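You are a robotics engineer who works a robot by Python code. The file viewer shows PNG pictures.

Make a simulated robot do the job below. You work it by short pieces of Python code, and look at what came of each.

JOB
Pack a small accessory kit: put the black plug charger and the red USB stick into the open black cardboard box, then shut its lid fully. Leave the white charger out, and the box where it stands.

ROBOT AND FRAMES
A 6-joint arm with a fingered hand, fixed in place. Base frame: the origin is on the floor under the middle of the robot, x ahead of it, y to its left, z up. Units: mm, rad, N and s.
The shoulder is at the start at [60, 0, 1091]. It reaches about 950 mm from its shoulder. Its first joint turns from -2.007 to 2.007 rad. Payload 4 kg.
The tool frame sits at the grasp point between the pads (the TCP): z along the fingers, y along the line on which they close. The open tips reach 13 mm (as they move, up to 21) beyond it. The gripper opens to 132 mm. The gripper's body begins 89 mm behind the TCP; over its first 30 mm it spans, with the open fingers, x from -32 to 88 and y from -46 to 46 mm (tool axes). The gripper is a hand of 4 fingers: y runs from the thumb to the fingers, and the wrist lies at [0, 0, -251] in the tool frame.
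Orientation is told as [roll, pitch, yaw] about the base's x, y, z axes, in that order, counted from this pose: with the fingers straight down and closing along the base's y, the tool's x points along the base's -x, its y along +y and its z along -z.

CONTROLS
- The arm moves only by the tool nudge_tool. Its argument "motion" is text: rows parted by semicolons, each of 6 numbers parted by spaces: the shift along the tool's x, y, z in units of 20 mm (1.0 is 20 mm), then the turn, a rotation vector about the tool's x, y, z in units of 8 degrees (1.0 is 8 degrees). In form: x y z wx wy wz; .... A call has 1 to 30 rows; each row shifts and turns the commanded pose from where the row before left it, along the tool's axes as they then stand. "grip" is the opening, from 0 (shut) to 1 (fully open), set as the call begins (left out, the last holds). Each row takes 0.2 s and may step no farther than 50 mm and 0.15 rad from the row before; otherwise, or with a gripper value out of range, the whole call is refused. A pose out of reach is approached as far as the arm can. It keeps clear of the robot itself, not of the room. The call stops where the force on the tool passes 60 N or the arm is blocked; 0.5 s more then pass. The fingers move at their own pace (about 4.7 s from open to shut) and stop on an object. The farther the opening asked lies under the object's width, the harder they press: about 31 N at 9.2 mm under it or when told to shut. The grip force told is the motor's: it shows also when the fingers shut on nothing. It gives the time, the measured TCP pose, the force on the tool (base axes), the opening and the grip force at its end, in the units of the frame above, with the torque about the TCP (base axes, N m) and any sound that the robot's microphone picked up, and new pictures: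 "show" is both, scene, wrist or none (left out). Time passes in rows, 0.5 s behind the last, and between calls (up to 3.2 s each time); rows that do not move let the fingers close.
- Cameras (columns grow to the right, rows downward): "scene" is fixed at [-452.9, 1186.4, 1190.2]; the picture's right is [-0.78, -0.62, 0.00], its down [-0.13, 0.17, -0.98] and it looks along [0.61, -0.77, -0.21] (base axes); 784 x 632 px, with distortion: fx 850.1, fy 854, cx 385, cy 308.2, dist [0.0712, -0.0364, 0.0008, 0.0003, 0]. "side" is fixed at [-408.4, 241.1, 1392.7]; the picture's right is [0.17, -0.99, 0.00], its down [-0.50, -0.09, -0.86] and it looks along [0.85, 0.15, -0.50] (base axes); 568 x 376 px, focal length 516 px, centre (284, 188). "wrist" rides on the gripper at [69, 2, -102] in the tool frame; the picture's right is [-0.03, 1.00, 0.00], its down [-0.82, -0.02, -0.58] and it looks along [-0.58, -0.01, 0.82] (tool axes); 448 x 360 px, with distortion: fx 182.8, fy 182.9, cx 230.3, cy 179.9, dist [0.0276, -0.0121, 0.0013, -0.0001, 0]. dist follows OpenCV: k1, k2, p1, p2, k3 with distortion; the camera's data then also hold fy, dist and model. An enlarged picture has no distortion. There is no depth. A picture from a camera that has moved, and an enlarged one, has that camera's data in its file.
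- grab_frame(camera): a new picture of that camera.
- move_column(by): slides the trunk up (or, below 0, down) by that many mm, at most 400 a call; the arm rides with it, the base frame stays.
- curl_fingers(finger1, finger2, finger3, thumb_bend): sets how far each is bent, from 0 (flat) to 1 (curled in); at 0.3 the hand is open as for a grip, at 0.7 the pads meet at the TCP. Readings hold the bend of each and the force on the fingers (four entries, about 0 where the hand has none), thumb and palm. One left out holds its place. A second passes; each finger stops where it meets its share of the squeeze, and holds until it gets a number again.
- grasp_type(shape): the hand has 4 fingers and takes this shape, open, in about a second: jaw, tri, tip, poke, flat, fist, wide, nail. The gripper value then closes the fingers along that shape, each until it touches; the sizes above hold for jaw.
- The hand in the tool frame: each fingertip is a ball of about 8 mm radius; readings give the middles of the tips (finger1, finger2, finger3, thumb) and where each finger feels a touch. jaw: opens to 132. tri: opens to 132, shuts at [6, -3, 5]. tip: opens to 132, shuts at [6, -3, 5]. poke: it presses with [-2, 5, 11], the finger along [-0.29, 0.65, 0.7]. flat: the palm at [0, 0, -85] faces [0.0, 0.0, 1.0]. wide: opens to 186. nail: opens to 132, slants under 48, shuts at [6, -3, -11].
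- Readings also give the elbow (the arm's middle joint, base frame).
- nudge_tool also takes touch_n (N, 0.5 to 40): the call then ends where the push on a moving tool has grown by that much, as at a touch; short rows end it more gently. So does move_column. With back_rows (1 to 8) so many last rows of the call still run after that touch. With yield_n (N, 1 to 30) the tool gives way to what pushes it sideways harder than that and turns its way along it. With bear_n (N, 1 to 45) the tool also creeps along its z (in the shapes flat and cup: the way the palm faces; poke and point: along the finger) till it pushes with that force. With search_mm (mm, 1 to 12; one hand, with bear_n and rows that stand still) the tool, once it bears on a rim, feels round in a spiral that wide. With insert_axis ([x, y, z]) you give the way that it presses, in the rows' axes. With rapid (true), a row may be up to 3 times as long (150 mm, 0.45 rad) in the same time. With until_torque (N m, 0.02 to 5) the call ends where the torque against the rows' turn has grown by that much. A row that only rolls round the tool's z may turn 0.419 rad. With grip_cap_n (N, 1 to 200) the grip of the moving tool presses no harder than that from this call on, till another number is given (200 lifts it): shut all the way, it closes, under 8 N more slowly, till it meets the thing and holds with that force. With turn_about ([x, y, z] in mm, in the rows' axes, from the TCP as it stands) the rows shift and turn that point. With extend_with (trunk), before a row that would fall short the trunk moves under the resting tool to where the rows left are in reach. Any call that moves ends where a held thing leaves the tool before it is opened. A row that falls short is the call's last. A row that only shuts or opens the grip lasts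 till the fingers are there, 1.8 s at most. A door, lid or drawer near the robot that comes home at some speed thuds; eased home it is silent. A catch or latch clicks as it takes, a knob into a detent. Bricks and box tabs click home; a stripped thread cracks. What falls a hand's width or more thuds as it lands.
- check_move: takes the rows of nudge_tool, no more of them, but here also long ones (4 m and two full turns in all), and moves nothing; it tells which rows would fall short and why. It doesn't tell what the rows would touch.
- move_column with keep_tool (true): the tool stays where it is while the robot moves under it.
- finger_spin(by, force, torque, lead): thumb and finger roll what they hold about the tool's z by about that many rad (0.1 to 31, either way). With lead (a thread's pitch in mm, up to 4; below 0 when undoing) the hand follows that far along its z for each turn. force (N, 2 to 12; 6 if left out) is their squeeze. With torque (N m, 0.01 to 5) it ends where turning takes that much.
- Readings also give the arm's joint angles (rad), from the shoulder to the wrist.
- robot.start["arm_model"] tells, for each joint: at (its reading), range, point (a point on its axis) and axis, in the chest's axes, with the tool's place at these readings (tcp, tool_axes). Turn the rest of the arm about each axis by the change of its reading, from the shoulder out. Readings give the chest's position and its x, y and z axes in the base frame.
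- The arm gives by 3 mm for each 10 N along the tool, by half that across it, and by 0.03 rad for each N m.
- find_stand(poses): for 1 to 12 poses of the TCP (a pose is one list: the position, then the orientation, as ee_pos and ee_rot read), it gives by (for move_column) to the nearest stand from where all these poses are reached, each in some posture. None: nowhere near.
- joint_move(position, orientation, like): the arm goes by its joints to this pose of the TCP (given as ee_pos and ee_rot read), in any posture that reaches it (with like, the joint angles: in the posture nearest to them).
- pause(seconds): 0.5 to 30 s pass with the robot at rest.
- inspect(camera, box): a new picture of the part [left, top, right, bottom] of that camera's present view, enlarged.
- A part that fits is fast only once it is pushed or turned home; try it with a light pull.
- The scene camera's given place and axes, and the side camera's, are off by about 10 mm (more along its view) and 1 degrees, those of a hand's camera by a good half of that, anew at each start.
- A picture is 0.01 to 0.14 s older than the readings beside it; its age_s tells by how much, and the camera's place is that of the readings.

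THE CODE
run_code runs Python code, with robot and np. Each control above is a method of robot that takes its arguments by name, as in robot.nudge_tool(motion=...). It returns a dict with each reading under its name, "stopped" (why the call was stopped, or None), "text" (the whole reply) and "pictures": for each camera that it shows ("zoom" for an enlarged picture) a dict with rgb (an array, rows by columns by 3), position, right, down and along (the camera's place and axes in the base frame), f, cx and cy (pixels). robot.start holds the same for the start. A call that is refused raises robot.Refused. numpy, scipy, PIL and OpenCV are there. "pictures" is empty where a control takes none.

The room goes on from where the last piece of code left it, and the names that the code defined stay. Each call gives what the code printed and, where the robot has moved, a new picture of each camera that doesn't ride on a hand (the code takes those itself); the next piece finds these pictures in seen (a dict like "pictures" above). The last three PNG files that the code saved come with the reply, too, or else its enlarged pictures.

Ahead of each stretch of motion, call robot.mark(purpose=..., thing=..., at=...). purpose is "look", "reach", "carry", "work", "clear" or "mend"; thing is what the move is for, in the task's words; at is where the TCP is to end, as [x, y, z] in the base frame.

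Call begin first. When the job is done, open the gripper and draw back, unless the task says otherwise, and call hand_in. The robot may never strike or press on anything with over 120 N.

Request:
begin()

```text
The code runs in /workdir/runs/start0.
t: 0.0
ee_pos: [398.2, 164.8, 1113.2]
ee_rot: [0.0, 0.0, -0.001]
contact_force: [0.5, 0.1, 0.9]
moment: [0.02, 0.0, 0.0]
gripper_width: 131.8
gripper_force: 0.1
shape: jaw
bend: [0.3, 0.3, 0.3, 0.3]
finger forces: [0.0, 0.1, 0.0, 0.0, 0.0, 0.0]
fingertips: [[17.8, 74.1, 4.9], [-17.3, 74.2, 6.1], [-17.2, -73.3, 4.3], [18.3, -74.4, 5.3]]
joint angles: [-0.452, 0.147, 0.0, 1.909, 0.0, 1.086, -1.119]
elbow: [145.1, 40.4, 1471.3]
trunk travel left (down, up): [-798.0, 192.0]
chest position: [-0.1, -0.6, 1090.6]
chest axes: [[1.0, 0.0, 0.0], [0.0, 1.0, 0.0], [0.0, 0.0, 1.0]]
at 0 s; pictures: scene, side
```

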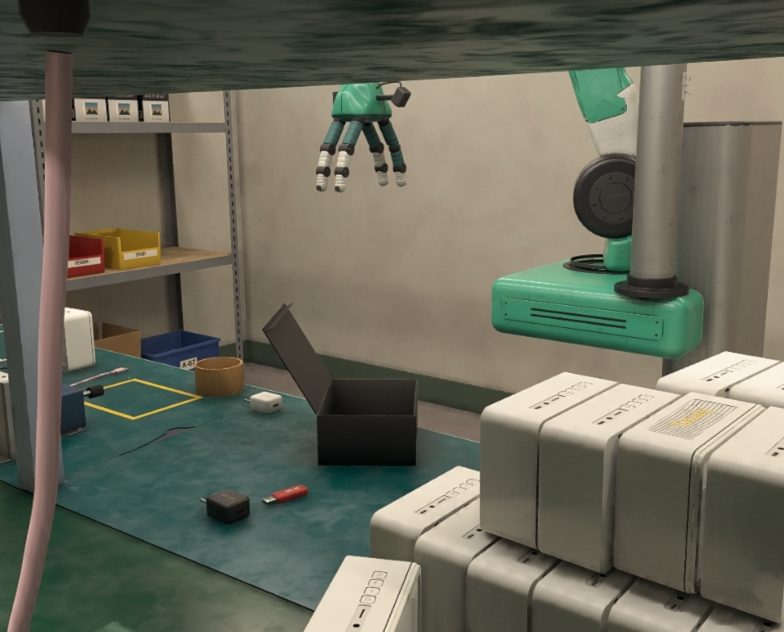

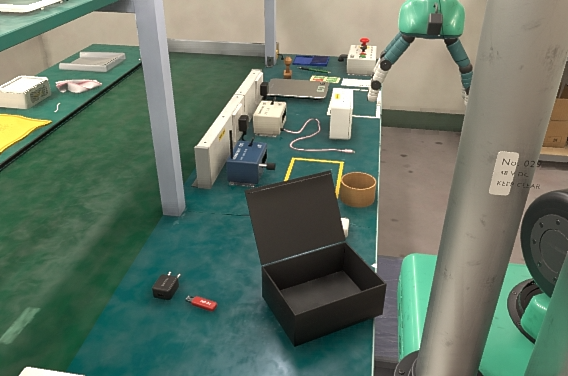

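```python
from PIL import Image
import json
print({k:v for k,v in robot.start.items() if k not in('pictures','text')})
for k,p in robot.start['pictures'].items():
    print(k,{a:b for a,b in p.items() if a!='rgb'})
w=robot.grab_frame(camera='wrist')
print(w['text'])
pw=w['pictures']['wrist']
print({a:b for a,b in pw.items() if a!='rgb'})
Image.fromarray(pw['rgb']).resize((1344,1080),Image.LANCZOS).save('w0.png')
z1=robot.inspect(camera='scene',box=[180,280,440,540])['pictures']['zoom']
z2=robot.inspect(camera='side',box=[140,160,400,360])['pictures']['zoom']
for z in (z1,z2): print(z['rgb'].shape,{a:b for a,b in z.items() if a!='rgb'})
Image.fromarray(z1['rgb']).save('z1.png');Image.fromarray(z2['rgb']).save('z2.png')
```

```text
{'stopped': None, 't': 0.0, 'ee_pos': [398.2, 164.8, 1113.2], 'ee_rot': [0.0, 0.0, -0.001], 'contact_force': [0.5, 0.1, 0.9], 'moment': [0.02, 0.0, 0.0], 'gripper_width': 131.8, 'gripper_force': 0.1, 'shape': 'jaw', 'bend': [0.3, 0.3, 0.3, 0.3], 'finger forces': [0.0, 0.1, 0.0, 0.0, 0.0, 0.0], 'fingertips': [[17.8, 74.1, 4.9], [-17.3, 74.2, 6.1], [-17.2, -73.3, 4.3], [18.3, -74.4, 5.3]], 'joint angles': [-0.452, 0.147, 0.0, 1.909, 0.0, 1.086, -1.119], 'elbow': [145.1, 40.4, 1471.3], 'trunk travel left (down, up)': [-798.0, 192.0], 'chest position': [-0.1, -0.6, 1090.6], 'chest axes': [[1.0, 0.0, 0.0], [0.0, 1.0, 0.0], [0.0, 0.0, 1.0]], 'arm_model': {'at': [-0.45204, 0.14731, 0.0, 1.90956, -0.00017, 1.0849, -1.11876], 'range': [[-1.95477, 1.95477], [-0.31416, 2.70526], [0.0, 0.0], [0.03491, 2.56563], [-2.86234, 2.86234], [-2.00713, 2.00713], [-3.00197, 3.00197]], 'point': [[60.0, 0.0, -100.0], [60.0, 0.0, 0.0], [75.4, 7.5, 115.7], [144.6, 41.1, 380.1], [236.7, 85.8, 368.2], [399.0, 164.6, 272.9], [399.0, 164.6, 202.9]], 'axis': [[0.0, 0.0, -1.0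], [-0.4368, 0.8996, 0.0], [0.0, 0.0, 0.0], [-0.4368, 0.8996, 0.0], [0.7954, 0.3862, -0.4671], [-0.4368, 0.8995, -0.0001], [0.0, -0.0001, -1.0]], 'slides': [False, False, False, False, False, False, False], 'tcp': [399.0, 164.6, 21.6], 'tool_axes': [[-1.0, 0.0, 0.0], [0.0, 1.0, -0.0001], [0.0, -0.0001, -1.0]]}}
scene {'position': array([-452.9, 1186.4, 1190.2]), 'right': array([-0.7842, -0.6205,  0.    ]), 'down': array([-0.1316,  0.1663, -0.9773]), 'along': array([ 0.6064, -0.7664, -0.2121]), 'f': 850.1, 'cx': 385.0, 'cy': 308.2, 'fy': 854.0, 'dist': array([ 0.0712, -0.0364,  0.0008,  0.0003,  0.    ]), 'model': 'radial', 'age_s': 0.077}
wrist {'position': array([ 330.3,  165. , 1214.3]), 'right': array([ 2.580e-02,  9.997e-01, -6.000e-04]), 'down': array([ 0.8165, -0.0207,  0.577 ]), 'along': array([ 0.5768, -0.0154, -0.8167]), 'f': 182.8, 'cx': 230.3, 'cy': 179.9, 'fy': 182.9, 'dist': array([ 0.0276, -0.0121,  0.0013, -0.0001,  0.    ]), 'model': 'radial', 'age_s': 0.047}
side {'position': array([-408.4,  241.1, 1392.7]), 'right': array([ 0.1712, -0.9852,  0.    ]), 'down': array([-0.4954, -0.0861, -0.8644]), 'along': array([ 0.8517,  0.148 , -0.5028]), 'f': 516.5, 'cx': 284.0, 'cy': 188.0, 'age_s': 0.118}
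taken
{'position': array([ 330.3,  165. , 1214.3]), 'right': array([ 2.580e-02,  9.997e-01, -6.000e-04]), 'down': array([ 0.8165, -0.0207,  0.577 ]), 'along': array([ 0.5768, -0.0154, -0.8167]), 'f': 182.8, 'cx': 230.3, 'cy': 179.9, 'fy': 182.9, 'dist': array([ 0.0276, -0.0121,  0.0013, -0.0001,  0.    ]), 'model': 'radial', 'age_s': 0.047}
(636, 784, 3) {'position': array([-452.9, 1186.4, 1190.2]), 'right': array([-0.7842, -0.6205,  0.    ]), 'down': array([-0.1316,  0.1663, -0.9773]), 'along': array([ 0.6064, -0.7664, -0.2121]), 'f': 2100.9, 'cx': 576.3, 'cy': 69.1, 'age_s': 0.077}
(376, 568, 3) {'position': array([-408.4,  241.1, 1392.7]), 'right': array([ 0.1712, -0.9852,  0.    ]), 'down': array([-0.4954, -0.0861, -0.8644]), 'along': array([ 0.8517,  0.148 , -0.5028]), 'f': 971.1, 'cx': 310.3, 'cy': 52.6, 'age_s': 0.118}
at 0 s; pictures: w0.png, z1.png, z2.png
```

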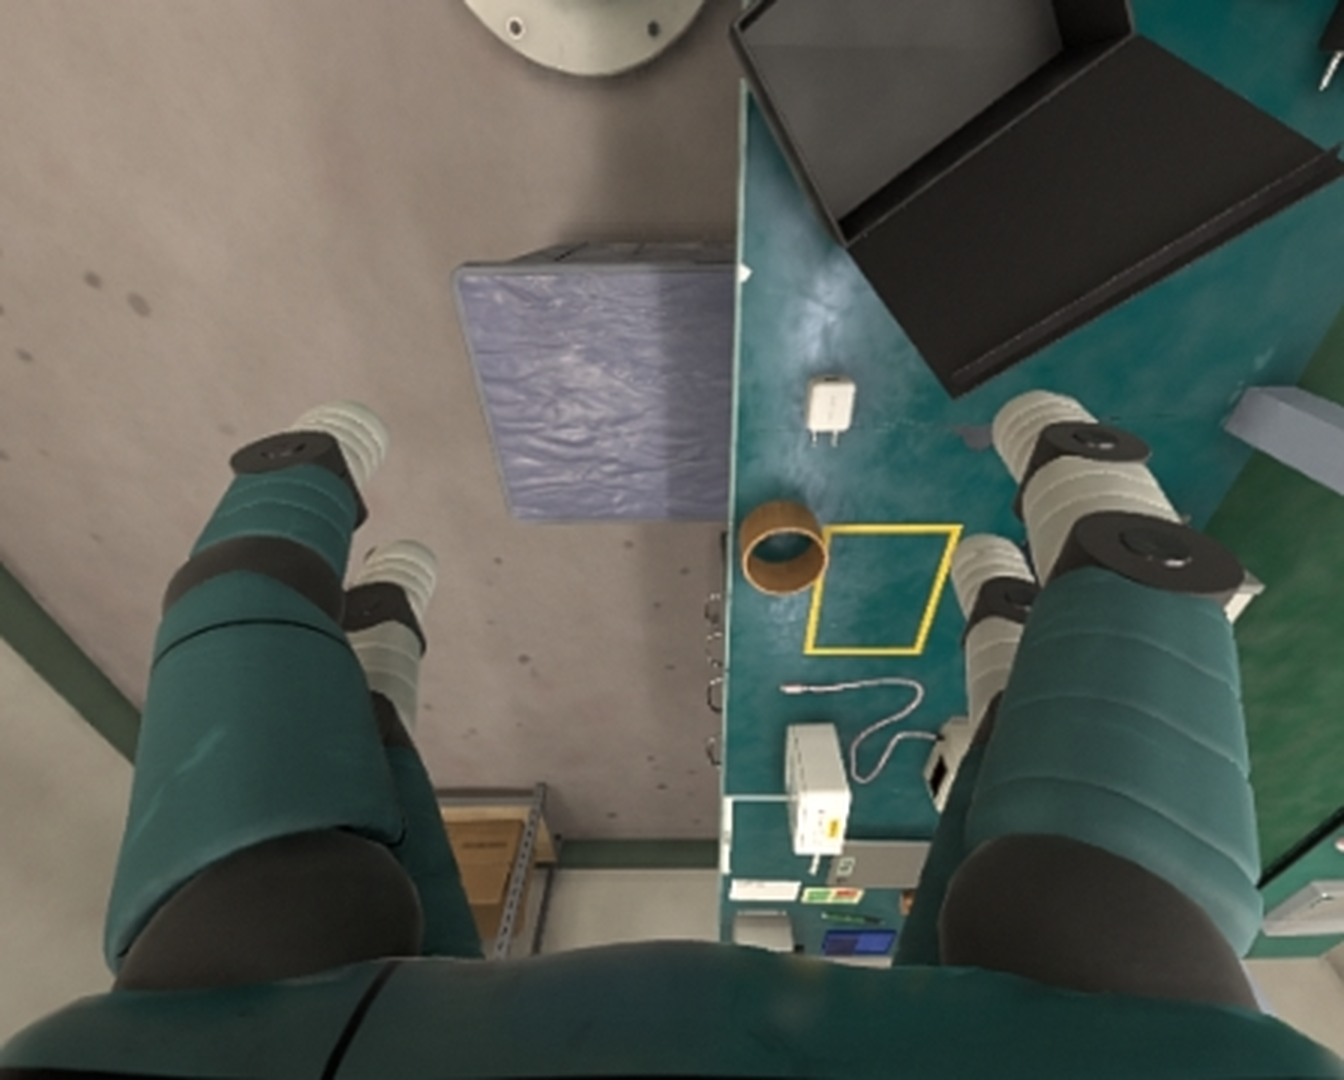

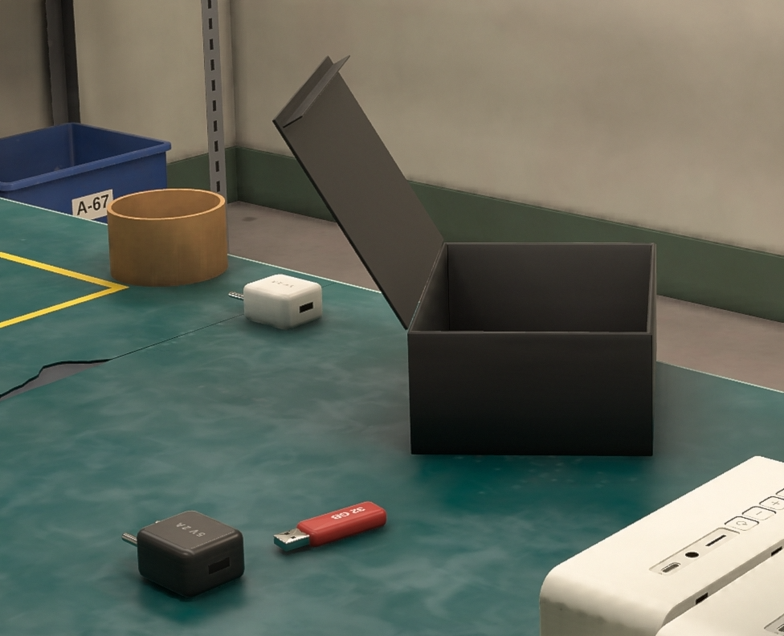

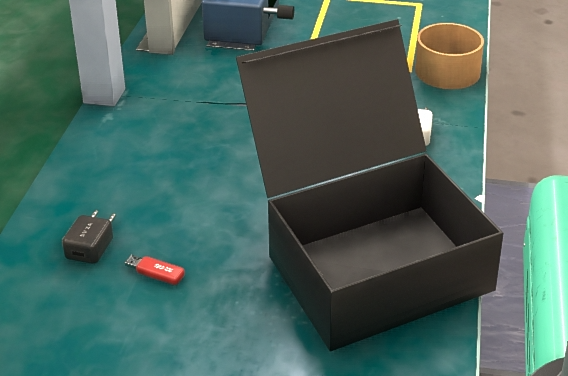

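```python
def zoom(cam,box,name,scale=1):
    z=robot.inspect(camera=cam,box=box)['pictures']['zoom']
    im=Image.fromarray(z['rgb'])
    if scale!=1: im=im.resize((int(im.width*scale),int(im.height*scale)),Image.LANCZOS)
    im.save(name)
    print(name,z['rgb'].shape,z['f'],z['cx'],z['cy'])
    return z
za=zoom('scene',[250,290,430,480],'za.png',1.5)
zb=zoom('side',[235,160,405,350],'zb.png',2)
zc=zoom('wrist',[230,0,448,170],'zc.png',2.5)
```

```text
za.png (636, 784, 3) 2868.8 543.4 61.0
zb.png (376, 568, 3) 1022.2 212.8 55.4
zc.png (358, 448, 3) 372.7 0.6 374.5
at 0 s; pictures: za.png, zb.png, zc.png
```

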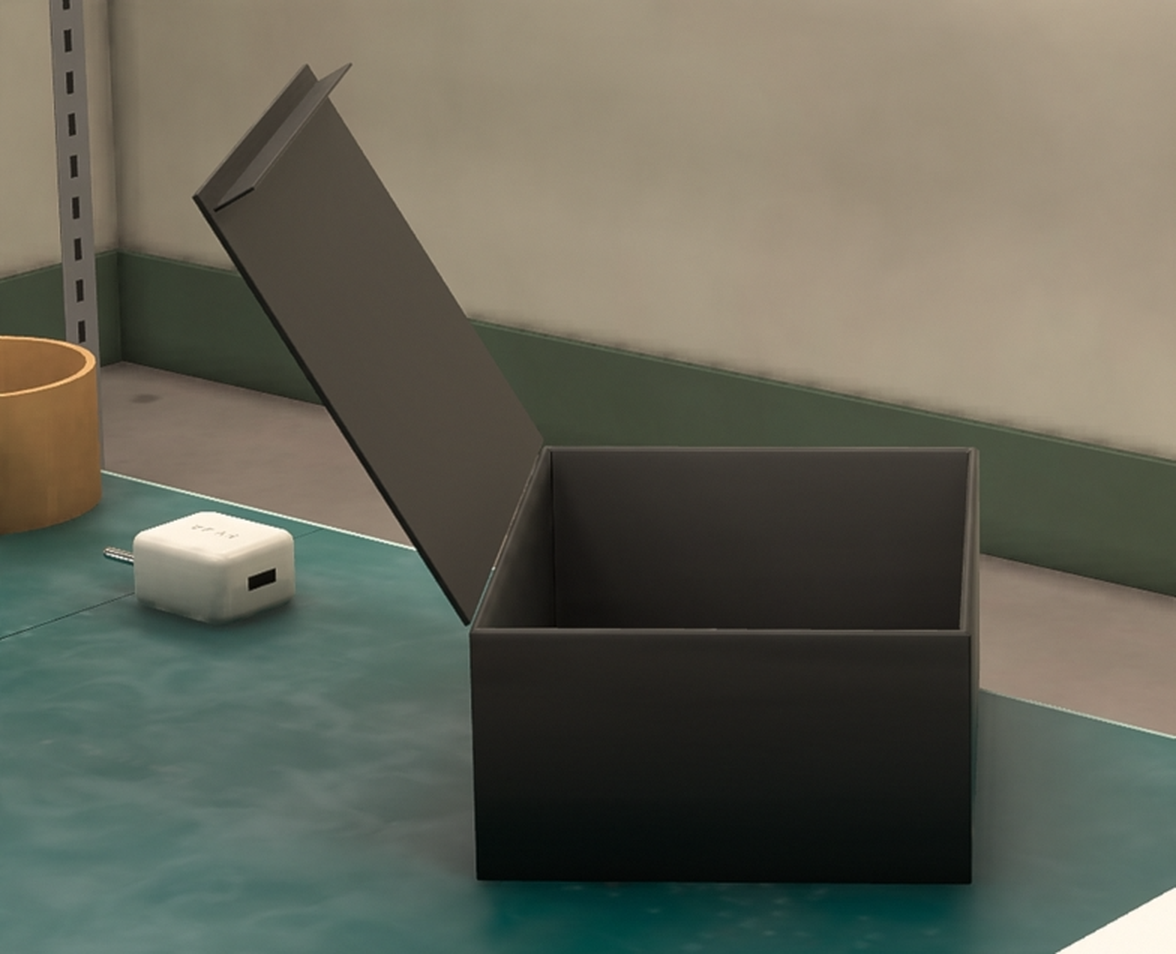

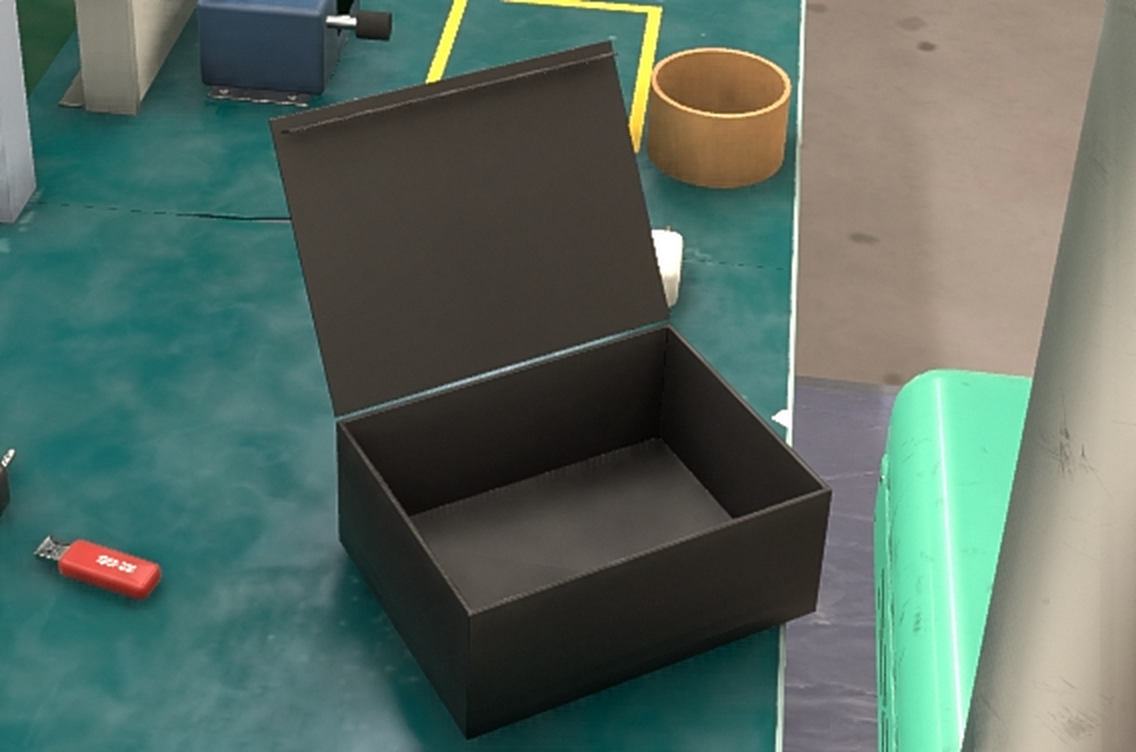

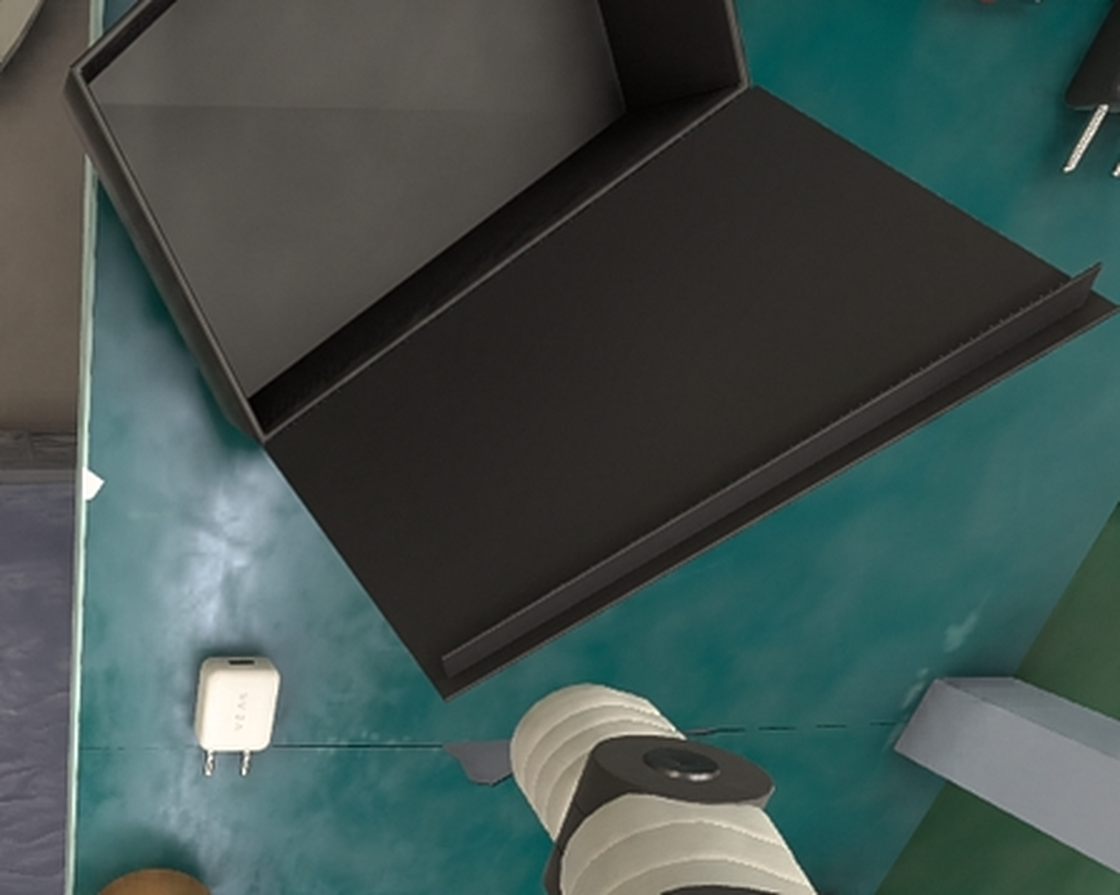

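```python
zd=zoom('scene',[300,90,430,200],'zd.png',1)
ze=zoom('side',[355,20,495,115],'ze.png',2)
zf=zoom('side',[140,260,235,323],'zf.png',2)
```

```text
zd.png (636, 784, 3) 4970.6 508.8 1265.1
ze.png (376, 568, 3) 2044.4 -274.1 664.9
zf.png (376, 568, 3) 3082.8 859.9 -429.7
at 0 s; pictures: zd.png, ze.png, zf.png
```

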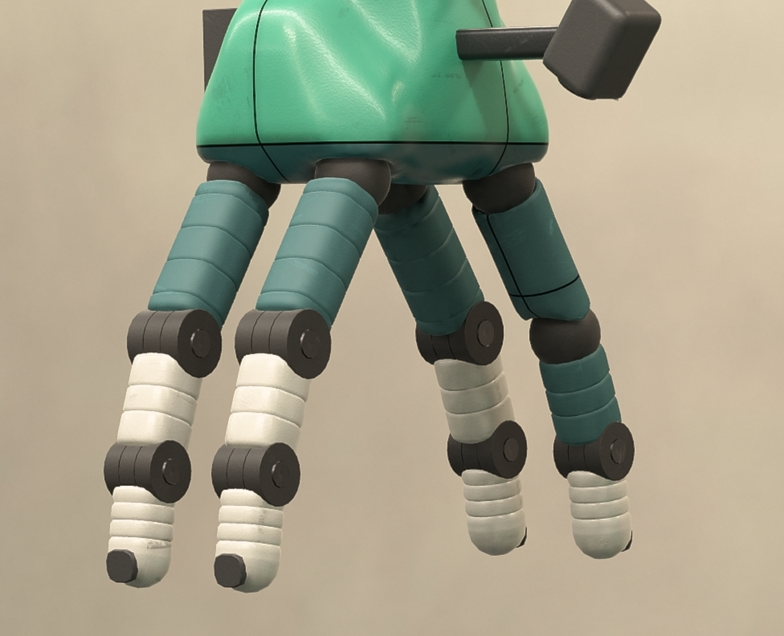

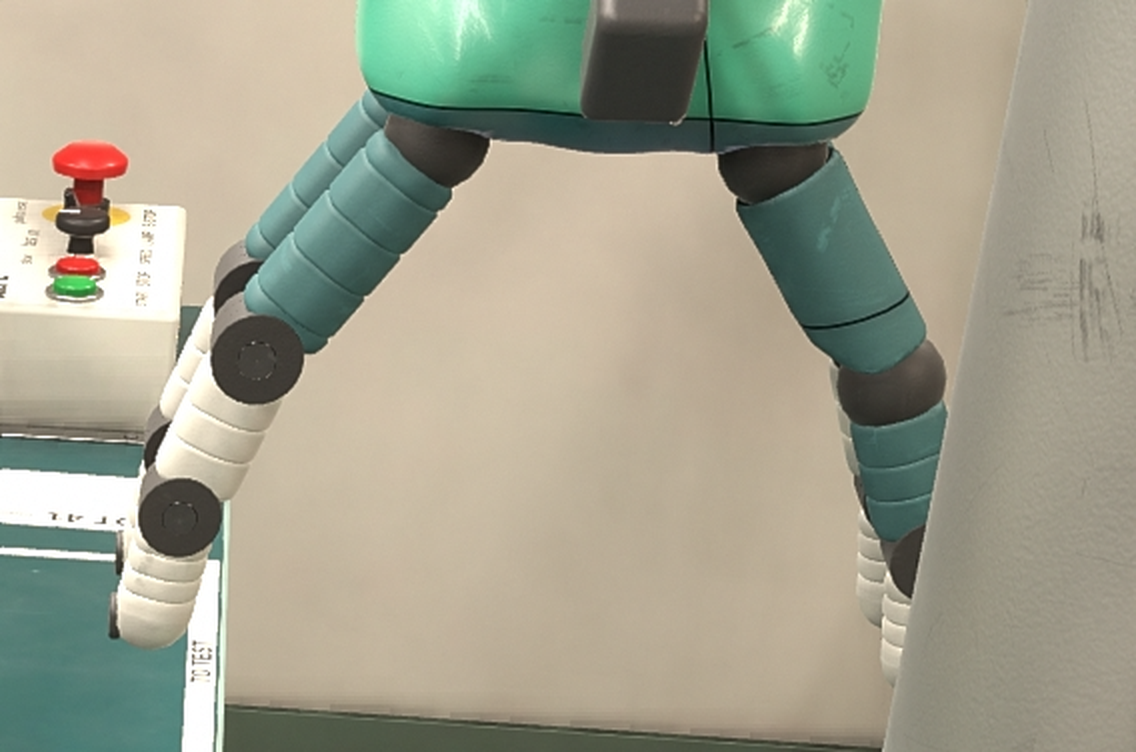

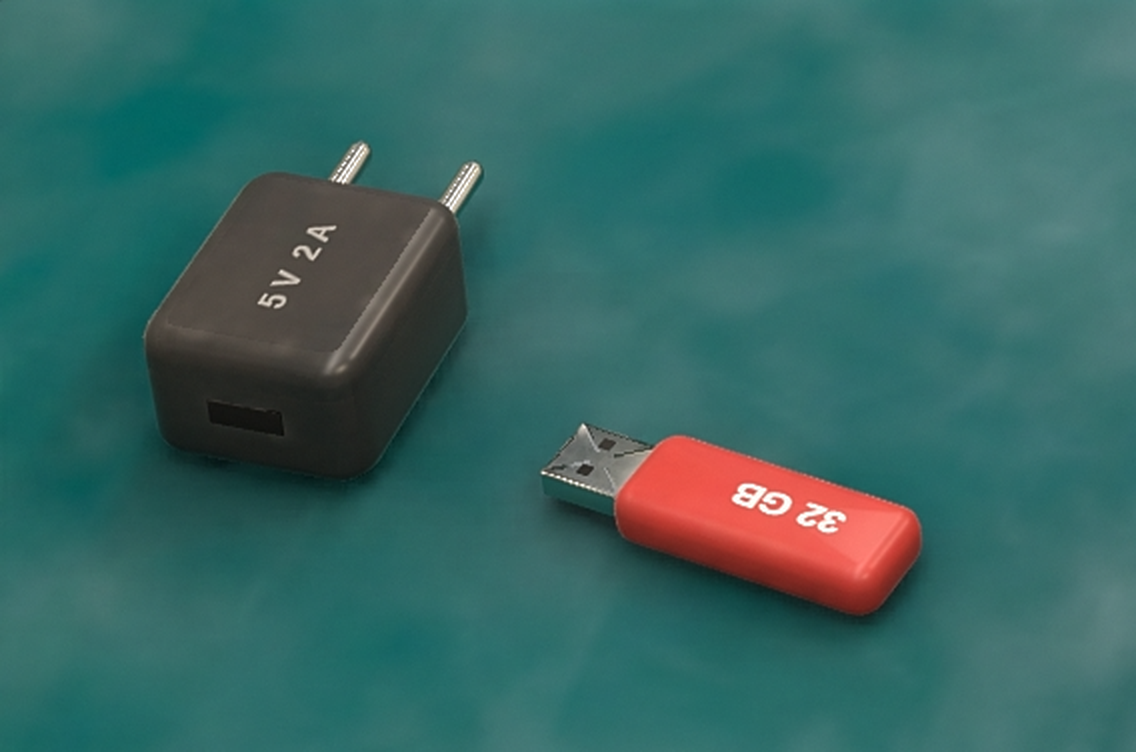

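```python
zg=zoom('scene',[190,450,320,555],'zg.png',1.5)
zh=zoom('scene',[240,290,340,370],'zh.png',1)
zi=zoom('side',[240,160,340,225],'zi.png',2)
```

```text
zg.png (636, 784, 3) 5151.9 1175.4 -846.7
zh.png (636, 784, 3) 6679.0 1136.9 147.5
zi.png (376, 568, 3) 2933.9 249.9 162.4
at 0 s; pictures: zg.png, zh.png, zi.png
```

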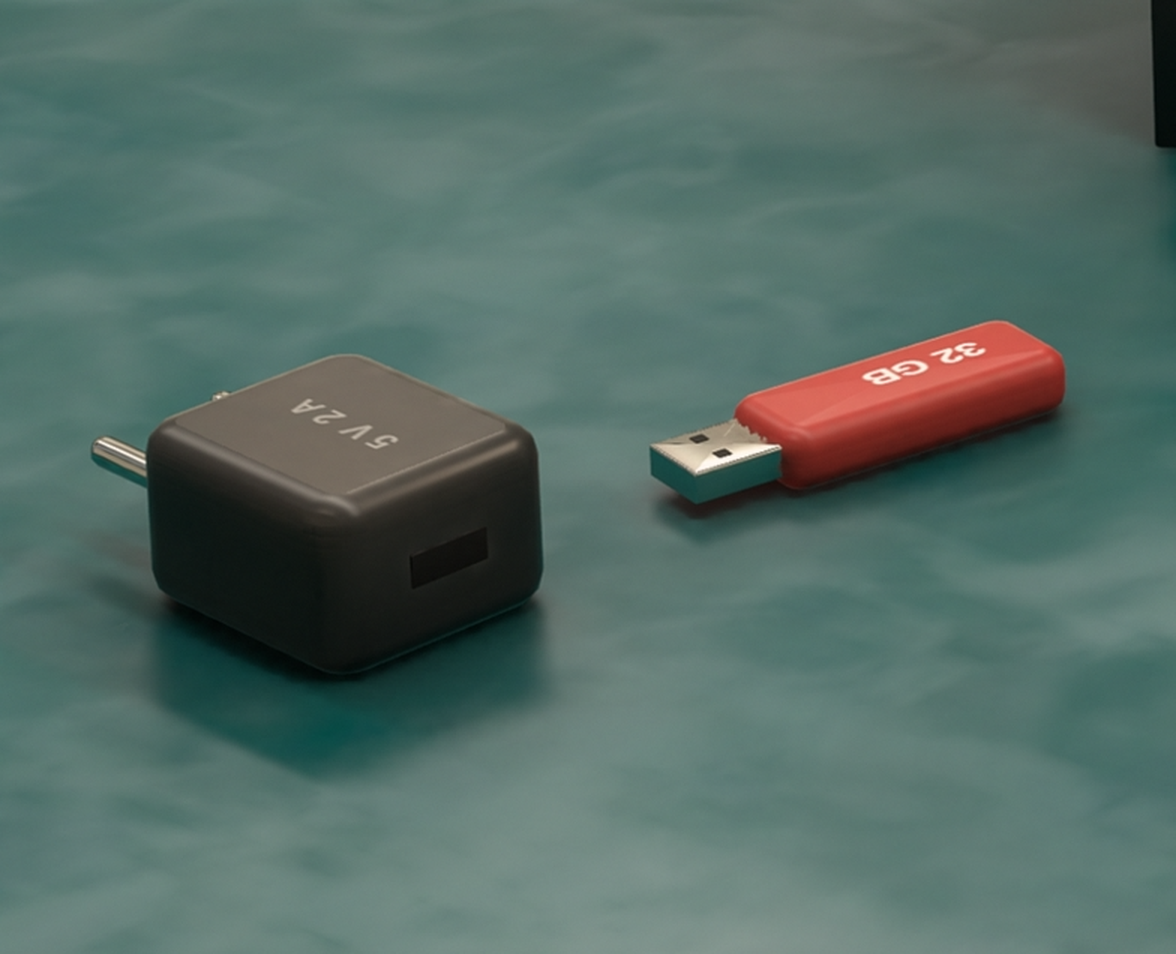

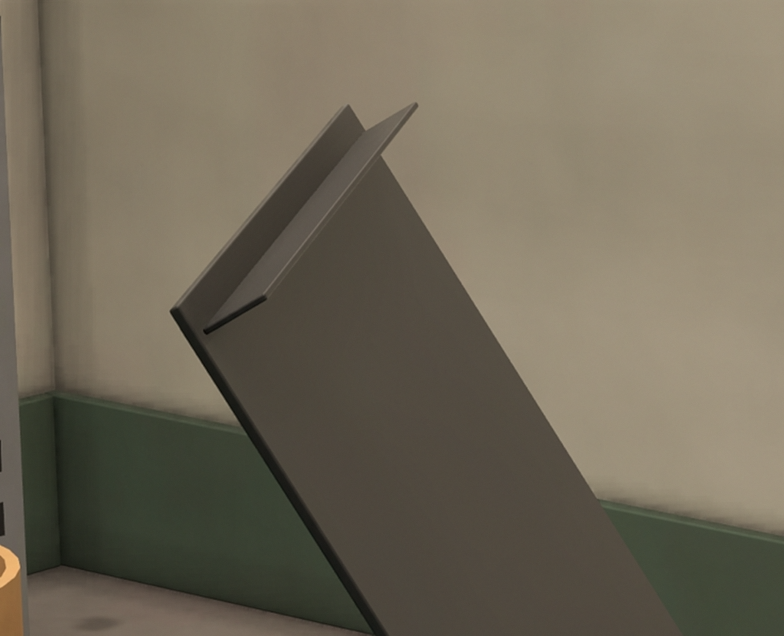

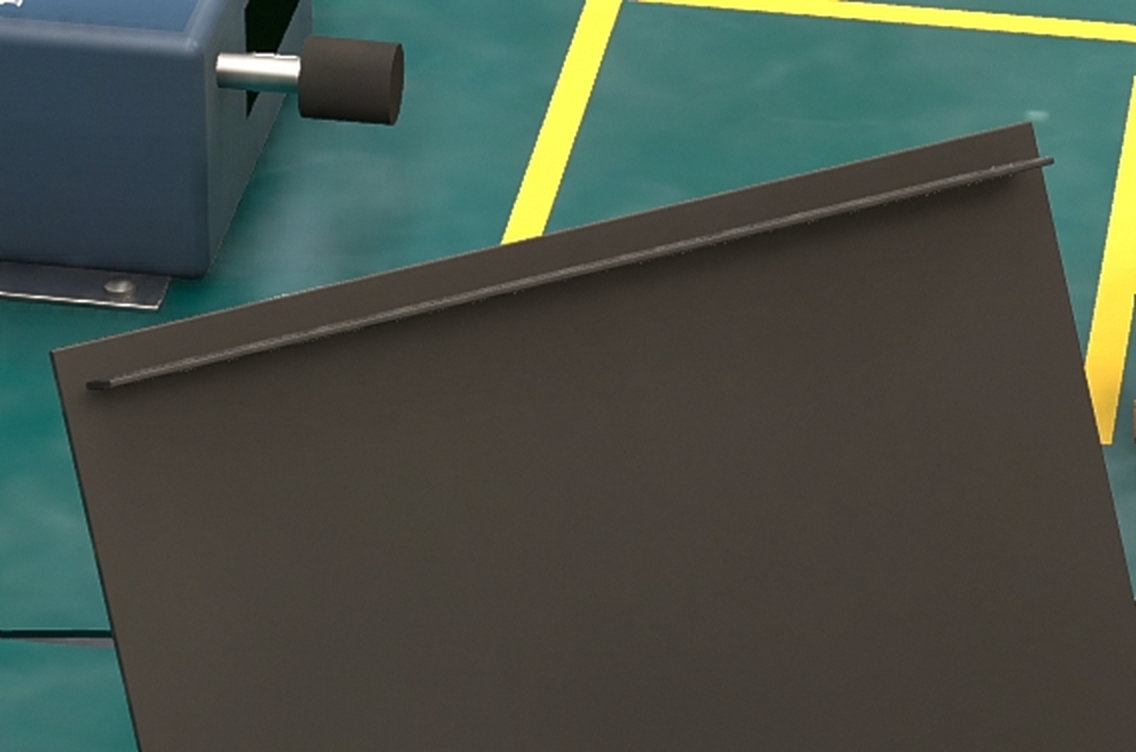

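```python
from scipy.optimize import least_squares
from scipy.spatial.transform import Rotation as Rot
import cv2
def camR(p): return np.array([p['right'],p['down'],p['along']]).T
def norm_px(p,u,v,s=1):
    u=(u+0.5)/s-0.5; v=(v+0.5)/s-0.5
    fy=p.get('fy',p['f'])
    if 'dist' in p:
        K=np.array([[p['f'],0,p['cx']],[0,fy,p['cy']],[0,0,1]])
        return cv2.undistortPoints(np.array([[[u,v]]],float),K,np.array(p['dist']))[0,0]
    return np.array([(u-p['cx'])/p['f'],(v-p['cy'])/fy])
obs=[]
def add(cam,p,s,d,sig=1.5):
    for k,(u,v) in d.items(): obs.append((cam,p,k,norm_px(p,u,v,s),max(sig/s/p['f'],0.0004 if cam!='wrist' else 0.002)))
add('scene',za,1.5,dict(HL=(471,630),FL=(971,632),FR=(978,448),HR=(545,447),HLb=(477,880),FLb=(971,883),LL=(197,195),LR=(307,65),TL=(254,188),TR=(351,64)))
add('side',zb,2,dict(HL=(337,421),HR=(671,325),FR=(832,490),FL=(470,615),HLb=(340,541),FLb=(468,739),FRb=(815,612)))
add('side',zi,2,dict(LL=(52,352),LR=(1031,123),TL=(110,384),TR=(1053,160)))
add('wrist',zc,2.5,dict(HR=(264,442),HL=(750,85),FR=(70,68),LR=(445,699),TL=(1100,263),TR=(442,659),pinL=(1069,168)),2)
add('scene',zd,1,dict(f1=(250,562),f2=(141,558),f3=(494,527),th=(600,531)),3)
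add('side',ze,2,dict(f1=(155,613)),4)
add('scene',zg,1.5,dict(pinL=(99,447),uA=(650,445),uB=(696,474),port=(449,558),t3=(968,350),tB=(880,377),c5=(381,442),cA=(305,406),uh1=(699,438),uh2=(722,453)),2.5)
add('side',zf,2,dict(pinL=(362,148),uA=(584,423),uB=(541,471),port=(246,418),t3=(832,522),tB=(746,494),c5=(272,301),cA=(322,232),uh1=(606,444),uh2=(585,469)),2.5)
known={'f1':np.array([380.3,238.8,1108.2]),'f2':np.array([416.3,238.8,1108.2]),'f3':np.array([416.1,90.8,1108.2]),'th':np.array([380.1,90.8,1108.2])}
cams=['scene','side','wrist']
def boxpts(b):
    cx,cy,z0,yaw,L,W,H=b
    a=np.array([np.cos(yaw),np.sin(yaw),0]); l=np.array([-np.sin(yaw),np.cos(yaw),0]); c=np.array([cx,cy,z0]); up=np.array([0,0,H])
    d={}
    for n,sa,sl in(('HL',1,1),('HR',1,-1),('FL',-1,1),('FR',-1,-1)):
        d[n+'b']=c+sa*a*W/2+sl*l*L/2; d[n]=d[n+'b']+up
    return d
def corr(p,c):
    R=camR(p); return np.array(p['position'])+R@c[:3], R@Rot.from_rotvec(c[3:]).as_matrix()
def tri_rays(rays):
    A=np.zeros((3,3));b=np.zeros(3)
    for o,d in rays:
        d=d/np.linalg.norm(d);M=np.eye(3)-np.outer(d,d);A+=M;b+=M@o
    return np.linalg.solve(A,b)
C={c:np.zeros(6) for c in cams}
def solve():
    global C,BOX,PTS
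    bn=boxpts([0,0,0,0,1,1,1]).keys()
    names=sorted({o[2] for o in obs if o[2] not in bn and o[2] not in known})
    names=[n for n in names if sum(o[2]==n for o in obs)>1]
    x0=[0]*18+[300,320,800,0.6,200,150,80]
    for n in names:
        x0+=list(tri_rays([(o[1]['position'],camR(o[1])@np.r_[o[3],1]) for o in obs if o[2]==n]))
    def unpack(x):
        Cc={c:x[6*i:6*i+6] for i,c in enumerate(cams)}
        P=dict(known);P.update(boxpts(x[18:25]))
        for i,n in enumerate(names):P[n]=x[25+3*i:28+3*i]
        return Cc,P
    use=[o for o in obs if o[2] in names or o[2] in bn or o[2] in known]
    def res(x):
        Cc,P=unpack(x);r=[]
        for cam,p,k,n,sg in use:
            o,R=corr(p,Cc[cam]);q=R.T@(P[k]-o);r+=list((q[:2]/q[2]-n)/sg)
        for c in cams:
            s=0.55 if c=='wrist' else 1
            r+=list(Cc[c]/(s*np.array([6,6,10,.011,.011,.011])))
        return np.array(r)
    S=least_squares(res,np.array(x0,float),x_scale='jac')
    C,PTS=unpack(S.x);BOX=S.x[18:25]
    sd=np.sqrt(np.diag(np.linalg.inv(S.jac.T@S.jac)))
    np.set_printoptions(precision=3,suppress=True,linewidth=150)
    print('cost',2*S.cost,len(S.fun)-len(S.x));print(C);print('box',BOX,sd[18:25])
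    for k,v in PTS.items():print(k,v.round(1))
    for i,o in enumerate(use):
        if np.abs(S.fun[2*i:2*i+2]).max()>2:print('res',o[0],o[2],S.fun[2*i:2*i+2])
solve()
```

```text
cost 124.73752605719287 57
{'scene': array([-2.021,  5.007, -3.563,  0.011,  0.001,  0.009]), 'side': array([-12.254,  -5.385,   3.831,  -0.006,   0.013,  -0.007]), 'wrist': array([-8.833, -1.823, -5.072, -0.016,  0.019,  0.008])}
box [282.319 293.696 751.777   0.616 171.326 130.861  69.508] [1.256 1.105 2.042 0.003 1.02  0.763 0.524]
f1 [ 380.3  238.8 1108.2]
f2 [ 416.3  238.8 1108.2]
f3 [ 416.1   90.8 1108.2]
th [ 380.1   90.8 1108.2]
HLb [286.2 401.4 751.8]
HL [286.2 401.4 821.3]
HRb [385.2 261.6 751.8]
HR [385.2 261.6 821.3]
FLb [179.4 325.8 751.8]
FL [179.4 325.8 821.3]
FRb [278.5 186.  751.8]
FR [278.5 186.  821.3]
LL [341.8 441.  938.1]
LR [442.1 300.1 938. ]
TL [332.2 430.2 939.6]
TR [428.6 295.4 938.9]
c5 [259.5 576.1 774.1]
cA [275.8 574.4 774. ]
pinL [309.4 580.9 761.3]
port [246.9 576.7 762. ]
t3 [243.5 485.6 759.5]
tB [246.5 499.6 759.7]
uA [260.1 529.2 756.8]
uB [248.7 532.  756.9]
uh1 [255.9 524.3 757.2]
uh2 [250.2 525.7 757.1]
res wrist HL [-3.027 -1.207]
res wrist TL [-2.126 -1.772]
res wrist pinL [4.302 3.462]
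at 0 s; pictures: none, as the robot has not moved
```

```python
obs=[o for o in obs if not(o[0]=='wrist' and o[2]=='pinL')]
add('wrist',zc,2.5,dict(pinR=(1069,168)),2)
add('side',zf,2,dict(pinR=(475,169)),2.5)
add('scene',zg,1.5,dict(pinR=(221,402)),4)
solve()
def ray(cam,p,u,v,s=1):
    o,R=corr(p,C[cam]);return o,R@np.r_[norm_px(p,u,v,s),1]
def onz(cam,p,u,v,z,s=1):
    o,d=ray(cam,p,u,v,s);return o+d*(z-o[2])/d[2]
def proj(cam,p,P,s=1):
    o,R=corr(p,C[cam]);q=(np.atleast_2d(P)-o)@R
    K=np.array([[p['f'],0,p['cx']],[0,p.get('fy',p['f']),p['cy']],[0,0,1]])
    uv=cv2.projectPoints(q.astype(float),np.zeros(3),np.zeros(3),K,np.array(p.get('dist',np.zeros(5)),float))[0][:,0]
    return (uv+0.5)*s-0.5
```

```text
cost 22.902975432447327 58
{'scene': array([-5.167,  2.644, -7.216,  0.009,  0.003,  0.013]), 'side': array([-2.349, -4.261,  1.886, -0.004,  0.001, -0.001]), 'wrist': array([ 3.004,  1.335, -4.693, -0.007, -0.002, -0.006])}
box [282.228 295.905 751.525   0.614 170.547 131.113  69.498] [1.249 1.106 2.049 0.003 1.018 0.767 0.525]
f1 [ 380.3  238.8 1108.2]
f2 [ 416.3  238.8 1108.2]
f3 [ 416.1   90.8 1108.2]
th [ 380.1   90.8 1108.2]
HLb [286.7 403.4 751.5]
HL [286.7 403.4 821. ]
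HRb [384.9 263.9 751.5]
HR [384.9 263.9 821. ]
FLb [179.5 327.9 751.5]
FL [179.5 327.9 821. ]
FRb [277.7 188.4 751.5]
FR [277.7 188.4 821. ]
LL [342.1 442.8 938.9]
LR [441.  302.5 938.7]
TL [333.1 431.5 939.7]
TR [427.6 297.7 939.7]
c5 [259.  580.  775.6]
cA [275.3 578.3 775.6]
pinL [308.3 585.7 763.8]
pinR [306.5 566.4 763.9]
port [246.4 580.7 763.4]
t3 [243.3 489.  760.2]
tB [246.3 503.1 760.6]
uA [259.7 532.9 757.9]
uB [248.3 535.7 758. ]
uh1 [255.5 528.  758.3]
uh2 [249.8 529.4 758.2]
at 0 s; pictures: none, as the robot has not moved
```

```python
from PIL import ImageDraw
S0=robot.start['pictures']
ZT=751.5
def cub(c,yaw,L,W,z0,z1):
    a=np.array([np.cos(yaw),np.sin(yaw),0]); l=np.array([-np.sin(yaw),np.cos(yaw),0])
    P=[np.array([c[0],c[1],z])+sa*a*L/2+sl*l*W/2 for z in(z0,z1) for sa,sl in((1,1),(1,-1),(-1,-1),(-1,1))]
    return np.array(P)
E=[(0,1),(1,2),(2,3),(3,0),(4,5),(5,6),(6,7),(7,4),(0,4),(1,5),(2,6),(3,7)]
def overlay(cam,p,cubs,name,s=1,pts=()):
    im=Image.fromarray(p['rgb']);im=im.resize((int(im.width*s),int(im.height*s)),Image.LANCZOS);d=ImageDraw.Draw(im)
    for P in cubs:
        uv=proj(cam,p,P,s)
        for i,j in E:d.line([tuple(uv[i]),tuple(uv[j])],fill=(255,255,0))
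    for P in pts:
        u,v=proj(cam,p,P,s)[0];d.ellipse([u-3,v-3,u+3,v+3],outline=(255,0,255))
    im.save(name)
CH=cub((268.6,578.8),-0.085,44,36,ZT,775.6)
US=cub((245.9,500.3),1.338,45,18,ZT,760.4)
overlay('scene',zg,[CH,US],'o1.png',1.5);overlay('side',zf,[CH,US],'o2.png',2)
# shelf edge (a line along x): planes from both cameras
def plane(cam,p,a,b):
    o,d1=ray(cam,p,*a);_,d2=ray(cam,p,*b);n=np.cross(d1,d2);n/=np.linalg.norm(n);return n,n@o
n1,c1=plane('scene',S0['scene'],(0,100),(784,57));n2,c2=plane('side',S0['side'],(0,52),(115,3))
for x in(0,300,600):
    print('shelf',x,np.linalg.solve(np.array([n1[1:],n2[1:]]),[c1-n1[0]*x,c2-n2[0]*x]))
print('post',onz('side',S0['side'],178,216,ZT),onz('side',S0['side'],186,210,ZT))
for z in(ZT+60,ZT+100,ZT+130):
    print('cartons',z,onz('scene',S0['scene'],458,466,z),onz('scene',S0['scene'],371,518,z),onz('scene',S0['scene'],347,556,z),onz('side',S0['side'],22,369,z),onz('side',S0['side'],85,375,z))
print('edge',onz('side',zb,785,440,ZT,2),onz('side',zb,780,740,ZT,2))
Image.fromarray(S0['side']['rgb']).resize((1136,752),Image.LANCZOS).save('s.png')
```

```text
shelf 0 [ 681.248 1224.272]
shelf 300 [ 677.772 1224.925]
shelf 600 [ 674.297 1225.578]
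post [512.618 645.438 751.5  ] [539.587 635.953 751.5  ]
cartons 811.5 [ 53.412 418.552 811.5  ] [ 49.671 582.409 811.5  ] [ 18.778 655.325 811.5  ] [ 19.995 689.184 811.5  ] [ 25.583 597.326 811.5  ]
cartons 851.5 [ -0.287 500.854 851.5  ] [ -3.632 647.355 851.5  ] [-31.253 712.548 851.5  ] [ -9.123 658.692 851.5  ] [ -3.918 573.127 851.5  ]
cartons 881.5 [-40.561 562.58  881.5  ] [-43.609 696.065 881.5  ] [-68.776 755.465 881.5  ] [-30.962 635.824 881.5  ] [-26.044 554.978 881.5  ]
edge [394.093 204.249 751.5  ] [201.475 202.119 751.5  ]
at 0 s; pictures: o1.png, o2.png, s.png
```

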